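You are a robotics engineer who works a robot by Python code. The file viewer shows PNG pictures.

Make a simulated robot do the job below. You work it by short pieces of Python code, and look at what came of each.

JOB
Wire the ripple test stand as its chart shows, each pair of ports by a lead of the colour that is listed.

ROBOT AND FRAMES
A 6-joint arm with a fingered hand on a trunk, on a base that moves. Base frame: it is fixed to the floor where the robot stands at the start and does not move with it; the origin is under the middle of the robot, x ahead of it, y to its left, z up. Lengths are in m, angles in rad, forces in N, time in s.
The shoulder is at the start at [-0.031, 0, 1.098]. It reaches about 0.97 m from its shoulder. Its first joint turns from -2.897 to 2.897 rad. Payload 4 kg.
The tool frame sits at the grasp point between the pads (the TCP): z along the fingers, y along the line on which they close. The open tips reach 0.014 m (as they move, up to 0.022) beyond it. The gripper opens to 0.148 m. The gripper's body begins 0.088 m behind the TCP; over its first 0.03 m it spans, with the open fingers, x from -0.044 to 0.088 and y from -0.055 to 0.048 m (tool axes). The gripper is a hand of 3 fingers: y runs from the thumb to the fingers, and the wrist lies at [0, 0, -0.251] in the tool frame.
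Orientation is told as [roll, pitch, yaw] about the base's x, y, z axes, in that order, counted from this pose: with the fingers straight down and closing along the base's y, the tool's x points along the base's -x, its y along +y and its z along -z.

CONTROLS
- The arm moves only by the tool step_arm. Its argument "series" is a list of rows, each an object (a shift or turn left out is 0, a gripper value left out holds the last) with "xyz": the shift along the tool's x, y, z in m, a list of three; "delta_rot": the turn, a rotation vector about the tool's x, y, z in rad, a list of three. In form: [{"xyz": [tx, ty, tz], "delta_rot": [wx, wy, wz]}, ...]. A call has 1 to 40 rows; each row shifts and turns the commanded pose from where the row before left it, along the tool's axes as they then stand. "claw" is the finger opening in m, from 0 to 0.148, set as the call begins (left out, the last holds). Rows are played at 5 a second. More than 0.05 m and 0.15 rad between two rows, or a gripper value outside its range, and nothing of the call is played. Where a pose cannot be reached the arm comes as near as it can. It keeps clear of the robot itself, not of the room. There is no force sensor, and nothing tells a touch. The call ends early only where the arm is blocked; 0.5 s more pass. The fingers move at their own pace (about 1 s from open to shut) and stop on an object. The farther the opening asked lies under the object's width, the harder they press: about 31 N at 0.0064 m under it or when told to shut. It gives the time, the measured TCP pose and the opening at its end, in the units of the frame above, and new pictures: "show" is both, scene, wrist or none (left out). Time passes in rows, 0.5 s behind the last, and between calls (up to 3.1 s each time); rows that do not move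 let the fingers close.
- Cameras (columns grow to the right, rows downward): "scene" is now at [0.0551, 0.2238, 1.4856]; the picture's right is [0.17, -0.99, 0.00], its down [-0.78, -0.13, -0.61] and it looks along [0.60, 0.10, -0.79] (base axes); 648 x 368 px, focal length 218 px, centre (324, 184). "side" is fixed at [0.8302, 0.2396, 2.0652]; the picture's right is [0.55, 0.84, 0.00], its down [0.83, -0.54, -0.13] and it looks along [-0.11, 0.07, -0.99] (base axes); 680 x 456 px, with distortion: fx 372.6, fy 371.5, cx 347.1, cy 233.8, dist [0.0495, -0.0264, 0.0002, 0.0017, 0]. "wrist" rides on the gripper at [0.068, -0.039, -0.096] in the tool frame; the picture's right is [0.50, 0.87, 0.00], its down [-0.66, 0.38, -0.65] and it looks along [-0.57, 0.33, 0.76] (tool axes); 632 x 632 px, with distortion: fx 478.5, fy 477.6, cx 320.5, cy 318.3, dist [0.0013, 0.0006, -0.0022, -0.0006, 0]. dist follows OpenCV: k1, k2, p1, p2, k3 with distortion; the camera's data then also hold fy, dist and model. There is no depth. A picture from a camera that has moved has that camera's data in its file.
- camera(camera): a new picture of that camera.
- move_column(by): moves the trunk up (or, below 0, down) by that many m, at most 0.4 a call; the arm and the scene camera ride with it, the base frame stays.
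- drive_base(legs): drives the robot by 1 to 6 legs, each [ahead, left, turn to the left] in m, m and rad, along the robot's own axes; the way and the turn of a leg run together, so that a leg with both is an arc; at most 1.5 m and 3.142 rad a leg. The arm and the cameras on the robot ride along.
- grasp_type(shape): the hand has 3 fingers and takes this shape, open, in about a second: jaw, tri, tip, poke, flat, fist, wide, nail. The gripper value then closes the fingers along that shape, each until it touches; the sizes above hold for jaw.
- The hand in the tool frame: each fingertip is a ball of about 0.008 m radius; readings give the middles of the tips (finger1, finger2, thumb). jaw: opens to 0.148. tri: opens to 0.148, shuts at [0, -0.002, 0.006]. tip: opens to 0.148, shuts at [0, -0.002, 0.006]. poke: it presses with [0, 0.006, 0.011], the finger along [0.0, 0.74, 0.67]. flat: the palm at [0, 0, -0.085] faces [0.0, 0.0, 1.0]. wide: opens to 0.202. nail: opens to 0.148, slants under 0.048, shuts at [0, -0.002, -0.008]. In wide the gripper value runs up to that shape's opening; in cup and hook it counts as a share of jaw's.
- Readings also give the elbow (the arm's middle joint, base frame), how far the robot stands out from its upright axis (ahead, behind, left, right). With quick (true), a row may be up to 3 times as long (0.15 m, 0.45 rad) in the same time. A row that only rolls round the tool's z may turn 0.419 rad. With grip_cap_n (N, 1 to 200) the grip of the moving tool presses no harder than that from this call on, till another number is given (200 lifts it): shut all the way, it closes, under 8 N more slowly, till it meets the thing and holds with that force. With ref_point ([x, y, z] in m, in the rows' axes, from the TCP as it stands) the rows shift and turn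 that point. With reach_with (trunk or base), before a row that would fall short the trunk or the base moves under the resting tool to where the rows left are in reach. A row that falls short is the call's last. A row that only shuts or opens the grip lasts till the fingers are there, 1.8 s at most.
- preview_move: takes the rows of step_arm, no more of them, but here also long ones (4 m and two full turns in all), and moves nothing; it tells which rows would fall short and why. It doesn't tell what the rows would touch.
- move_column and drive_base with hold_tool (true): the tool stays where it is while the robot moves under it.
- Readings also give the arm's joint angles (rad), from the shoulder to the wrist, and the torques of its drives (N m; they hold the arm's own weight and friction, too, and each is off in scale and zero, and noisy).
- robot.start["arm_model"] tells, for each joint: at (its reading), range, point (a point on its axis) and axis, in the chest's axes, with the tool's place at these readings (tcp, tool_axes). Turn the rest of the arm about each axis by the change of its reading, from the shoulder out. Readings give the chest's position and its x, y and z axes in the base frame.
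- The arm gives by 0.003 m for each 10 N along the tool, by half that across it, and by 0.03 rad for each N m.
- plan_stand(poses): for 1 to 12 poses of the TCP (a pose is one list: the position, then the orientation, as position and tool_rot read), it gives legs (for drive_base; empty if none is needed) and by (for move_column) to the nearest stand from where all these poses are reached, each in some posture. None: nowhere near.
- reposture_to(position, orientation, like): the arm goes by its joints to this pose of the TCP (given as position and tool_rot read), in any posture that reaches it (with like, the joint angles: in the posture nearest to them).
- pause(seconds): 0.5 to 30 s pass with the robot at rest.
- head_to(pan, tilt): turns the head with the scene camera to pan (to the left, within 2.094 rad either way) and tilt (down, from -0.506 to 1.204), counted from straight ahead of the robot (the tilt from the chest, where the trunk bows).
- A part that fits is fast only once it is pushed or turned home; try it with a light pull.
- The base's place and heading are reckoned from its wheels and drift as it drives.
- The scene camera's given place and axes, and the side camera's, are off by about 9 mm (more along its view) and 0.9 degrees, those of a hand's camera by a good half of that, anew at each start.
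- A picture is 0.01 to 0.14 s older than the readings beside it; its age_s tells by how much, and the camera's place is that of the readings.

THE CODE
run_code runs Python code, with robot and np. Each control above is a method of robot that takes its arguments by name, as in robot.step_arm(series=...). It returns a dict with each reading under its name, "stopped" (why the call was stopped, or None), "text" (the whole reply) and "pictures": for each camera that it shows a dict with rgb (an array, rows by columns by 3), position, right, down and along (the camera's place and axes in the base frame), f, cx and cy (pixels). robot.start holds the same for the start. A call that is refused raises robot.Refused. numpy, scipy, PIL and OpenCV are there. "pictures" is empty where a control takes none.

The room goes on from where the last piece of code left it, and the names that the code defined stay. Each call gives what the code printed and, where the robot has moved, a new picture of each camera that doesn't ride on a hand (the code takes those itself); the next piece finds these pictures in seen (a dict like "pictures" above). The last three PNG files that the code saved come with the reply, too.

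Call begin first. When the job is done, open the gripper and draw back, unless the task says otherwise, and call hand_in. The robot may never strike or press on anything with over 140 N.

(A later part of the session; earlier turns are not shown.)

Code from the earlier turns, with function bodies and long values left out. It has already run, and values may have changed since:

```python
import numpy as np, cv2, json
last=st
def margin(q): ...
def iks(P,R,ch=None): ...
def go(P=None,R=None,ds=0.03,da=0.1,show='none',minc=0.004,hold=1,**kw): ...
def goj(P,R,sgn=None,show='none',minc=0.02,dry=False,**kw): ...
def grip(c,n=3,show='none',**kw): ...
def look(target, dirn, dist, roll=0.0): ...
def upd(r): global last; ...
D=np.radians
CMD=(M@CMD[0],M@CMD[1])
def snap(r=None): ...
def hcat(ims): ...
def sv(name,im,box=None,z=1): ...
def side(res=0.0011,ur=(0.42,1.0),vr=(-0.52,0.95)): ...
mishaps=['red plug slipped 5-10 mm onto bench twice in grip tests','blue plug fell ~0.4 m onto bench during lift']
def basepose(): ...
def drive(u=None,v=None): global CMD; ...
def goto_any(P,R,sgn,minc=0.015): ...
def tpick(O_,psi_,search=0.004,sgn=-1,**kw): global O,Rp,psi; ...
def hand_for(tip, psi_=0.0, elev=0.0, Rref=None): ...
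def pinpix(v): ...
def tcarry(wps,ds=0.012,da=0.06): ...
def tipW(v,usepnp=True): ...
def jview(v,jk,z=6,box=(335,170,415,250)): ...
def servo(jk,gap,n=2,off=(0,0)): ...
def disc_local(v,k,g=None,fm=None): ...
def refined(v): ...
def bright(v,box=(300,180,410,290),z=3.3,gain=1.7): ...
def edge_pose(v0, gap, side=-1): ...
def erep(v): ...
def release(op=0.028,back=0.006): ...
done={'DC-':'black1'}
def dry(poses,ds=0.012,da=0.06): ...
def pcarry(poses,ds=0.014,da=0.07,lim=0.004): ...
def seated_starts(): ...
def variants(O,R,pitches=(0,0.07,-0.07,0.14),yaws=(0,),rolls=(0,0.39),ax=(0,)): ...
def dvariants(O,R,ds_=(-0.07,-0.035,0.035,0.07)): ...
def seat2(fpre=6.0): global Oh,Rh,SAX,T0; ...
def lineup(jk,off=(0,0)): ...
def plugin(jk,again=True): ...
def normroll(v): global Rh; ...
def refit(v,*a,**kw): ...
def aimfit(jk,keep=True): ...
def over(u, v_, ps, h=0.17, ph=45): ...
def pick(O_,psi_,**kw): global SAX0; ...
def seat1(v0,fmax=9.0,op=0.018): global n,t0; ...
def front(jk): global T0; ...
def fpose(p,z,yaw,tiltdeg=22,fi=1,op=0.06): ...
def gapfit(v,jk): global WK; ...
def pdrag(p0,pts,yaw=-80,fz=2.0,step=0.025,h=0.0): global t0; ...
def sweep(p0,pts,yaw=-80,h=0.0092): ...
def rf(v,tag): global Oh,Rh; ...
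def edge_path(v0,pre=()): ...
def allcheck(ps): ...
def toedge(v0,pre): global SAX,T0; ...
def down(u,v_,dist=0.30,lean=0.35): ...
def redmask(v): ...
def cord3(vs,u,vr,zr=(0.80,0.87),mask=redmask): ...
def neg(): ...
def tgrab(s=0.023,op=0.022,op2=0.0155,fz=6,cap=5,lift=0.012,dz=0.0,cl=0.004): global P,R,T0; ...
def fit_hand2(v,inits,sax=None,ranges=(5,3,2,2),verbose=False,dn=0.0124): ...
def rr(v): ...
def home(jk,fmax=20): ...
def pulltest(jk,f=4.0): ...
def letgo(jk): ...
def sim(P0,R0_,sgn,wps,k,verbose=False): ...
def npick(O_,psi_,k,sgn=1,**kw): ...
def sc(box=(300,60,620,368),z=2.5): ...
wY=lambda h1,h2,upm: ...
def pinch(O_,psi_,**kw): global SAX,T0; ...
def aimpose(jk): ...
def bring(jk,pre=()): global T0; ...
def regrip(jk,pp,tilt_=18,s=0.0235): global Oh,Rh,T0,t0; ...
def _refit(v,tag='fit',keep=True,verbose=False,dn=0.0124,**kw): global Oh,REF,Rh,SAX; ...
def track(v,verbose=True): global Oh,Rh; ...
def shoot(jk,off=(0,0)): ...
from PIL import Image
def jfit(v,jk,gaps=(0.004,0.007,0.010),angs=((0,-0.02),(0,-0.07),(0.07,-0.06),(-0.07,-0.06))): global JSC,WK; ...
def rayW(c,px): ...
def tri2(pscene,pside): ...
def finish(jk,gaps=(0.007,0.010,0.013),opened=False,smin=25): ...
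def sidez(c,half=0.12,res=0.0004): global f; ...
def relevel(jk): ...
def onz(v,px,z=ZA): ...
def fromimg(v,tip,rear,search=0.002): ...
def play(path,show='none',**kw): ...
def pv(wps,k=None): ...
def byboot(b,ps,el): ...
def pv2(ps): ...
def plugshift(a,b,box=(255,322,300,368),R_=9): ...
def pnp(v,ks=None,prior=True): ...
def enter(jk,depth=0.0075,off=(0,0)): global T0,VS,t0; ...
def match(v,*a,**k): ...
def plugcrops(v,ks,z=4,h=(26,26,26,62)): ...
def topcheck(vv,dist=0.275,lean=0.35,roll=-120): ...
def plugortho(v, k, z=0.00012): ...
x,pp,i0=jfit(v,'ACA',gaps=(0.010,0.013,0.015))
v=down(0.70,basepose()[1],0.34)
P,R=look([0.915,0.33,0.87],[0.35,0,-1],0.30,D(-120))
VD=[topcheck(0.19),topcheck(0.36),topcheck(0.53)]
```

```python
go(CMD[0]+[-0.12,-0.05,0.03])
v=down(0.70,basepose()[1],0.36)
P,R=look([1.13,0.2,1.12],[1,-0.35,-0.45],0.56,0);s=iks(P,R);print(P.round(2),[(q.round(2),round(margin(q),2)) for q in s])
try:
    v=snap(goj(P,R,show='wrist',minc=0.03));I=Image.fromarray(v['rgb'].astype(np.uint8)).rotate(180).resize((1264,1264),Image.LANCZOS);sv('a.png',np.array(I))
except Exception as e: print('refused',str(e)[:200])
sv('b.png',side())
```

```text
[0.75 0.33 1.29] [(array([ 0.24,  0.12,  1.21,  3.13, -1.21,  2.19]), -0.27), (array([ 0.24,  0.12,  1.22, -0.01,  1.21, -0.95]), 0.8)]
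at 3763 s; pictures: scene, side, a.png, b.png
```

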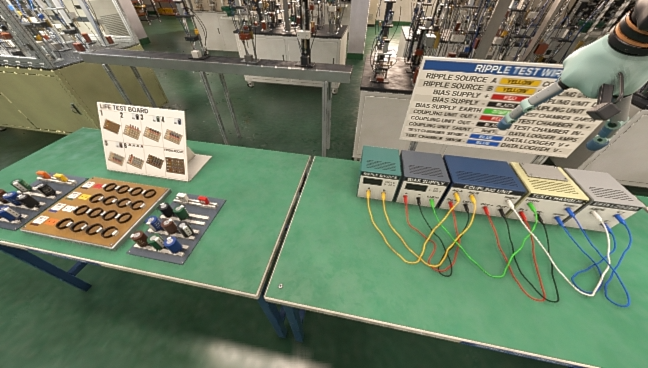

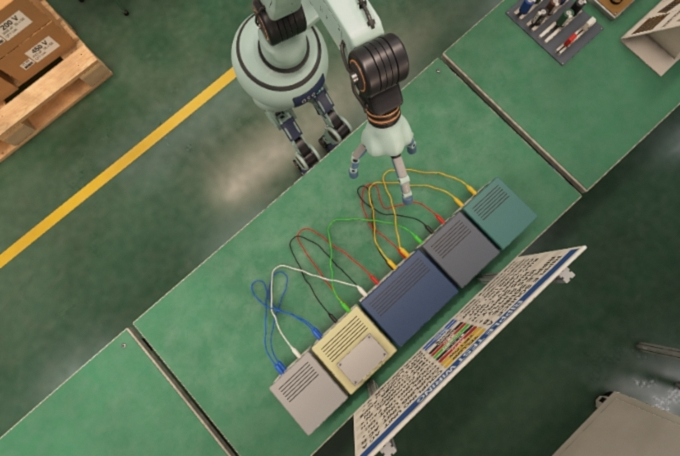

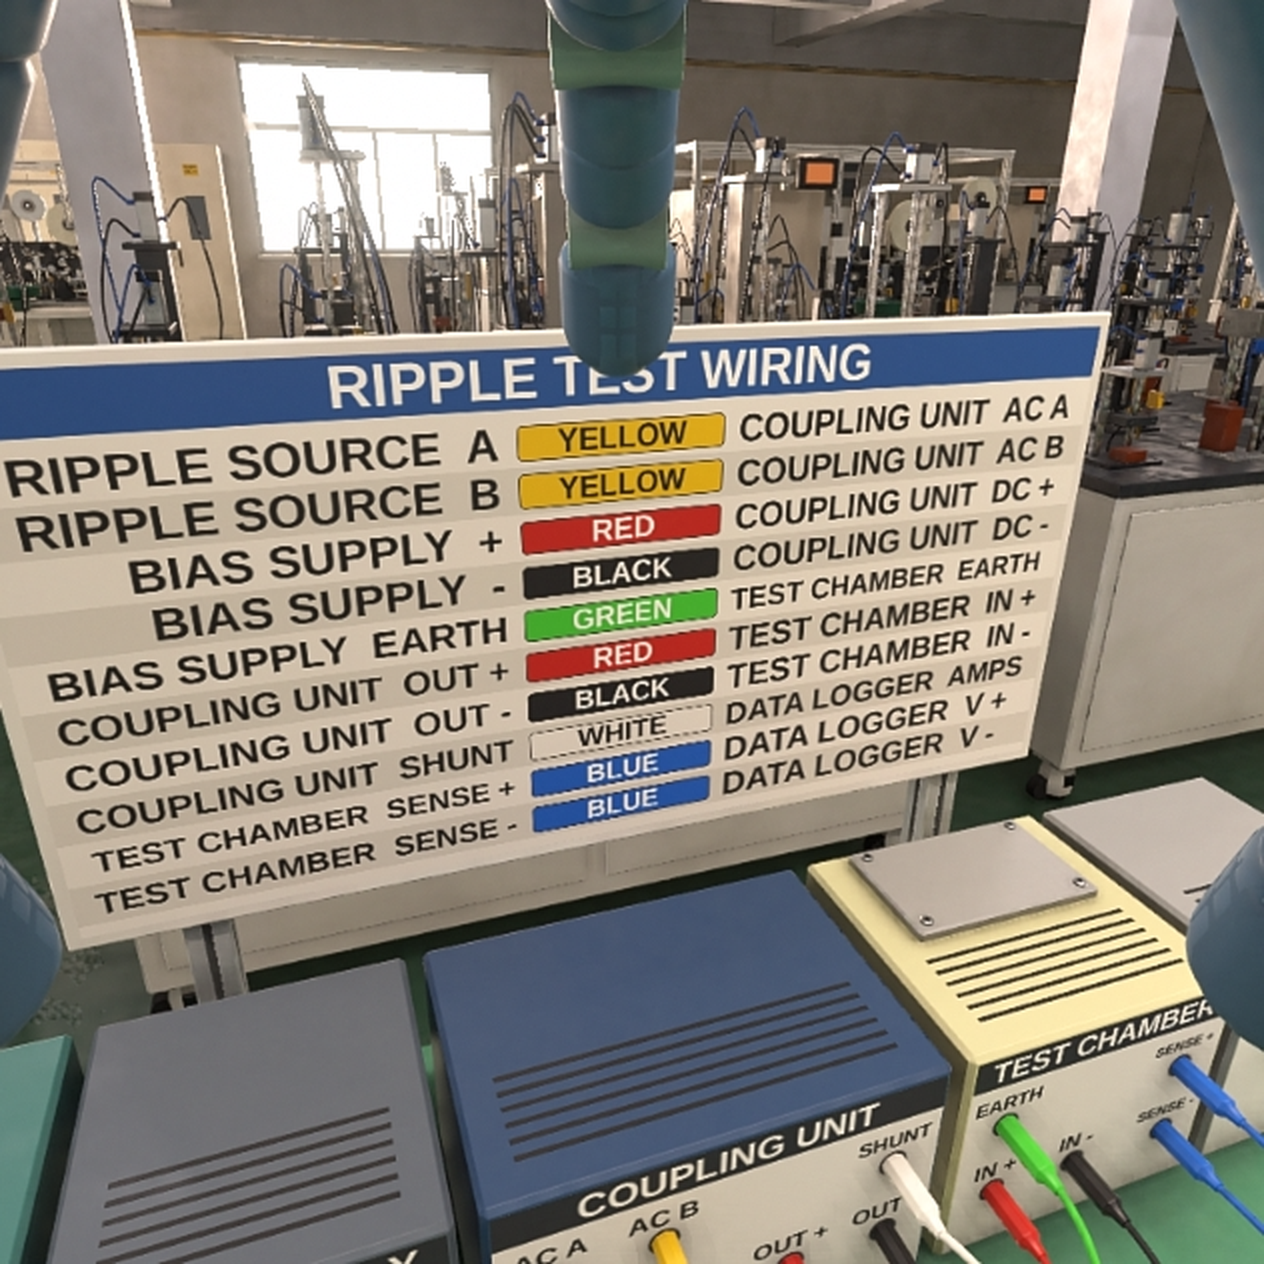

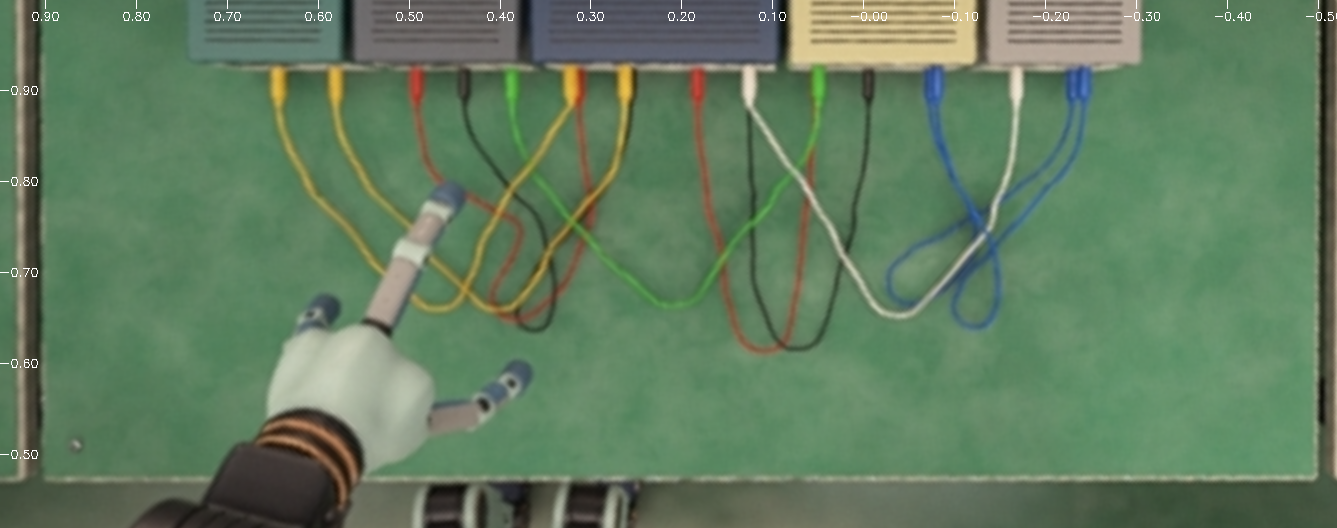

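```python
P,R=look([0.80,0.30,0.83],[0.55,-0.1,-1],0.58,0);s=iks(P,R);print(P.round(2),[(q.round(2),round(margin(q),2)) for q in s])
v=snap(goj(P,R,show='wrist',minc=0.03))
upd(robot.pause(seconds=5));v=snap(grip(0.148,n=2,grip_cap_n=200,show='wrist'))
sv('a.png',np.array(Image.fromarray(v['rgb'].astype(np.uint8)).rotate(180).resize((1100,1100),Image.LANCZOS)))
sv('b.png',sc((340,130,648,330),4));print(CMD[0].round(3),last['opening']);print(mishaps)
```

```text
[0.58 0.34 1.23] [(array([ 0.34,  0.09,  1.37, -3.13, -1.73,  1.93]), -0.26), (array([ 0.33,  0.09,  1.37,  0.02,  1.73, -1.21]), 0.27)]
[0.579 0.34  1.231] 0.1478
['red plug slipped 5-10 mm onto bench twice in grip tests', 'blue plug fell ~0.4 m onto bench during lift', 'black plug popped out at DC- and fell 4 cm', 'red plug slipped from the light grip near the box edge, fell ~17 cm onto the bench', 'while drawing the red cord out, it went taut and tugged the DC+ plug (~16 N)', 'same red plug slipped again during the 45 deg roll, fell ~12 cm onto the DC plugs', 'white plug popped out of the pinch at SHUNT and fell ~9 cm onto the bench; white cord briefly overhung the front edge', 'white plug caught on the rim of SHUNT, was pushed out of the pinch and fell ~9 cm onto the bench (second time)']
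at 3771 s; pictures: scene, side, a.png, b.png
```

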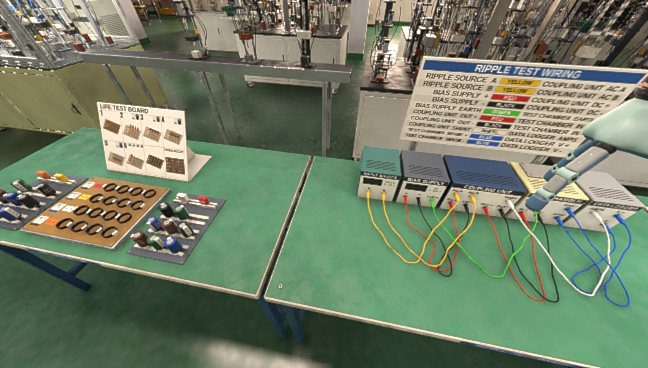

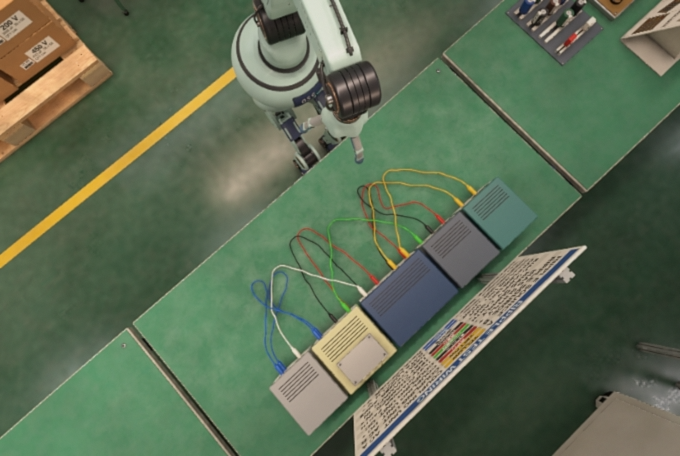

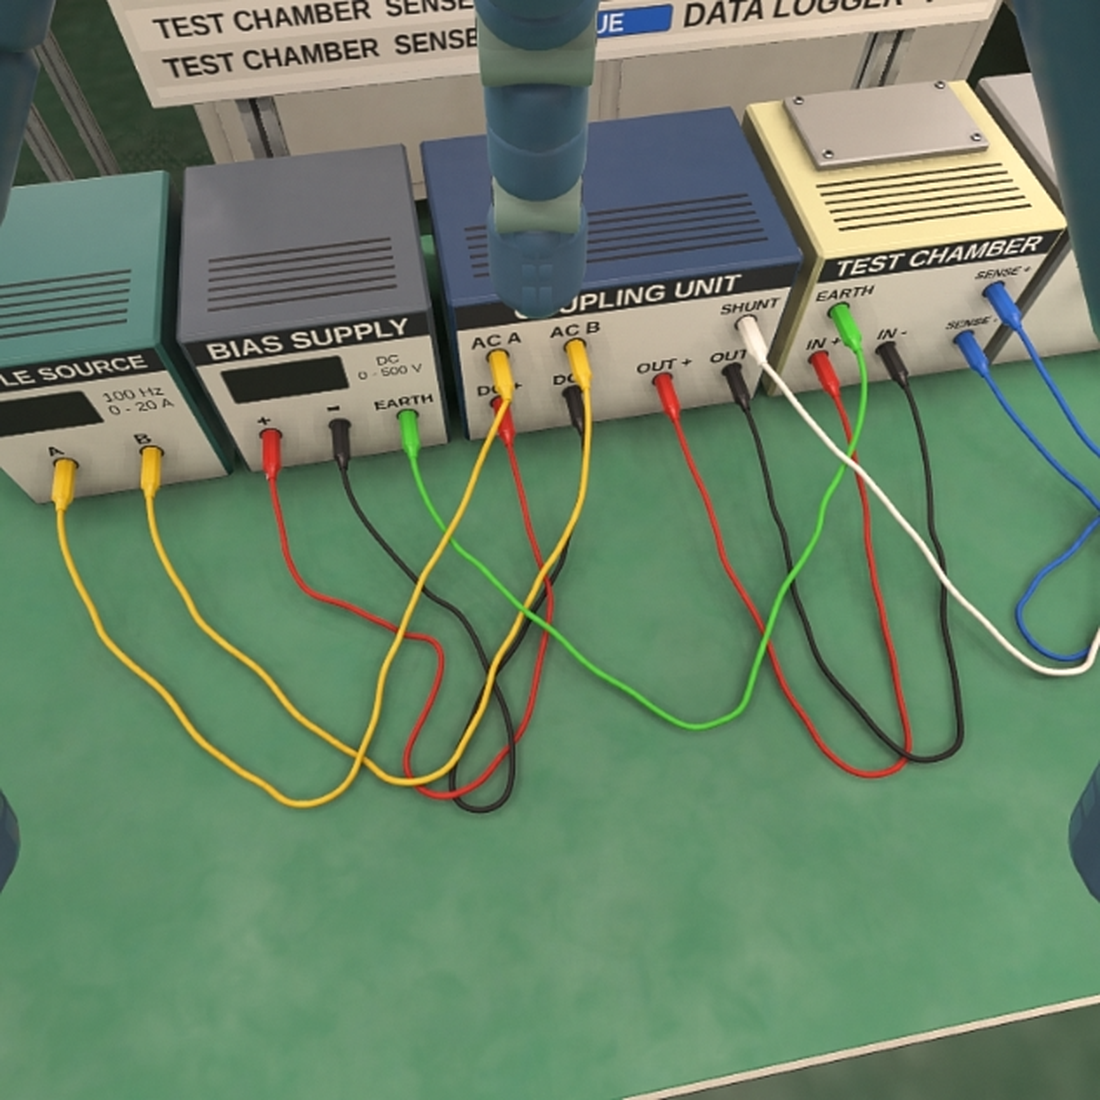

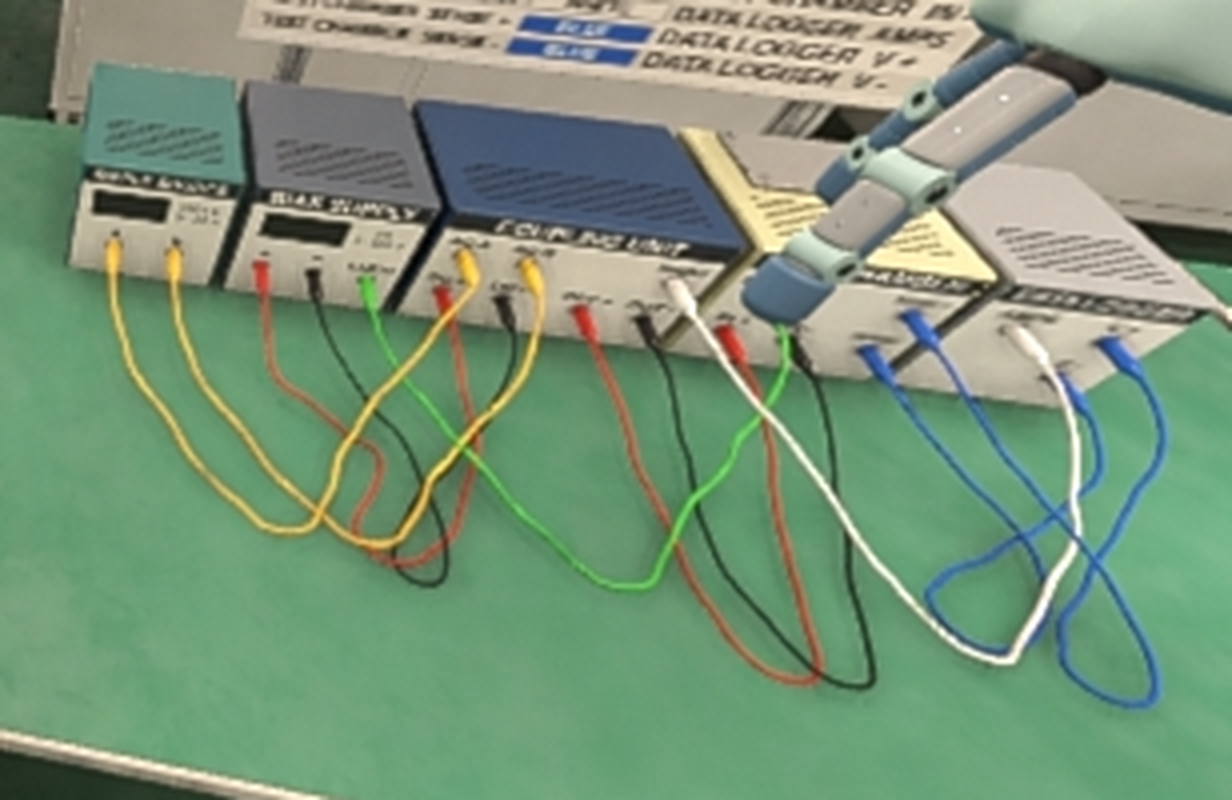

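Request:
hand_in()

```text
Handed in.
```

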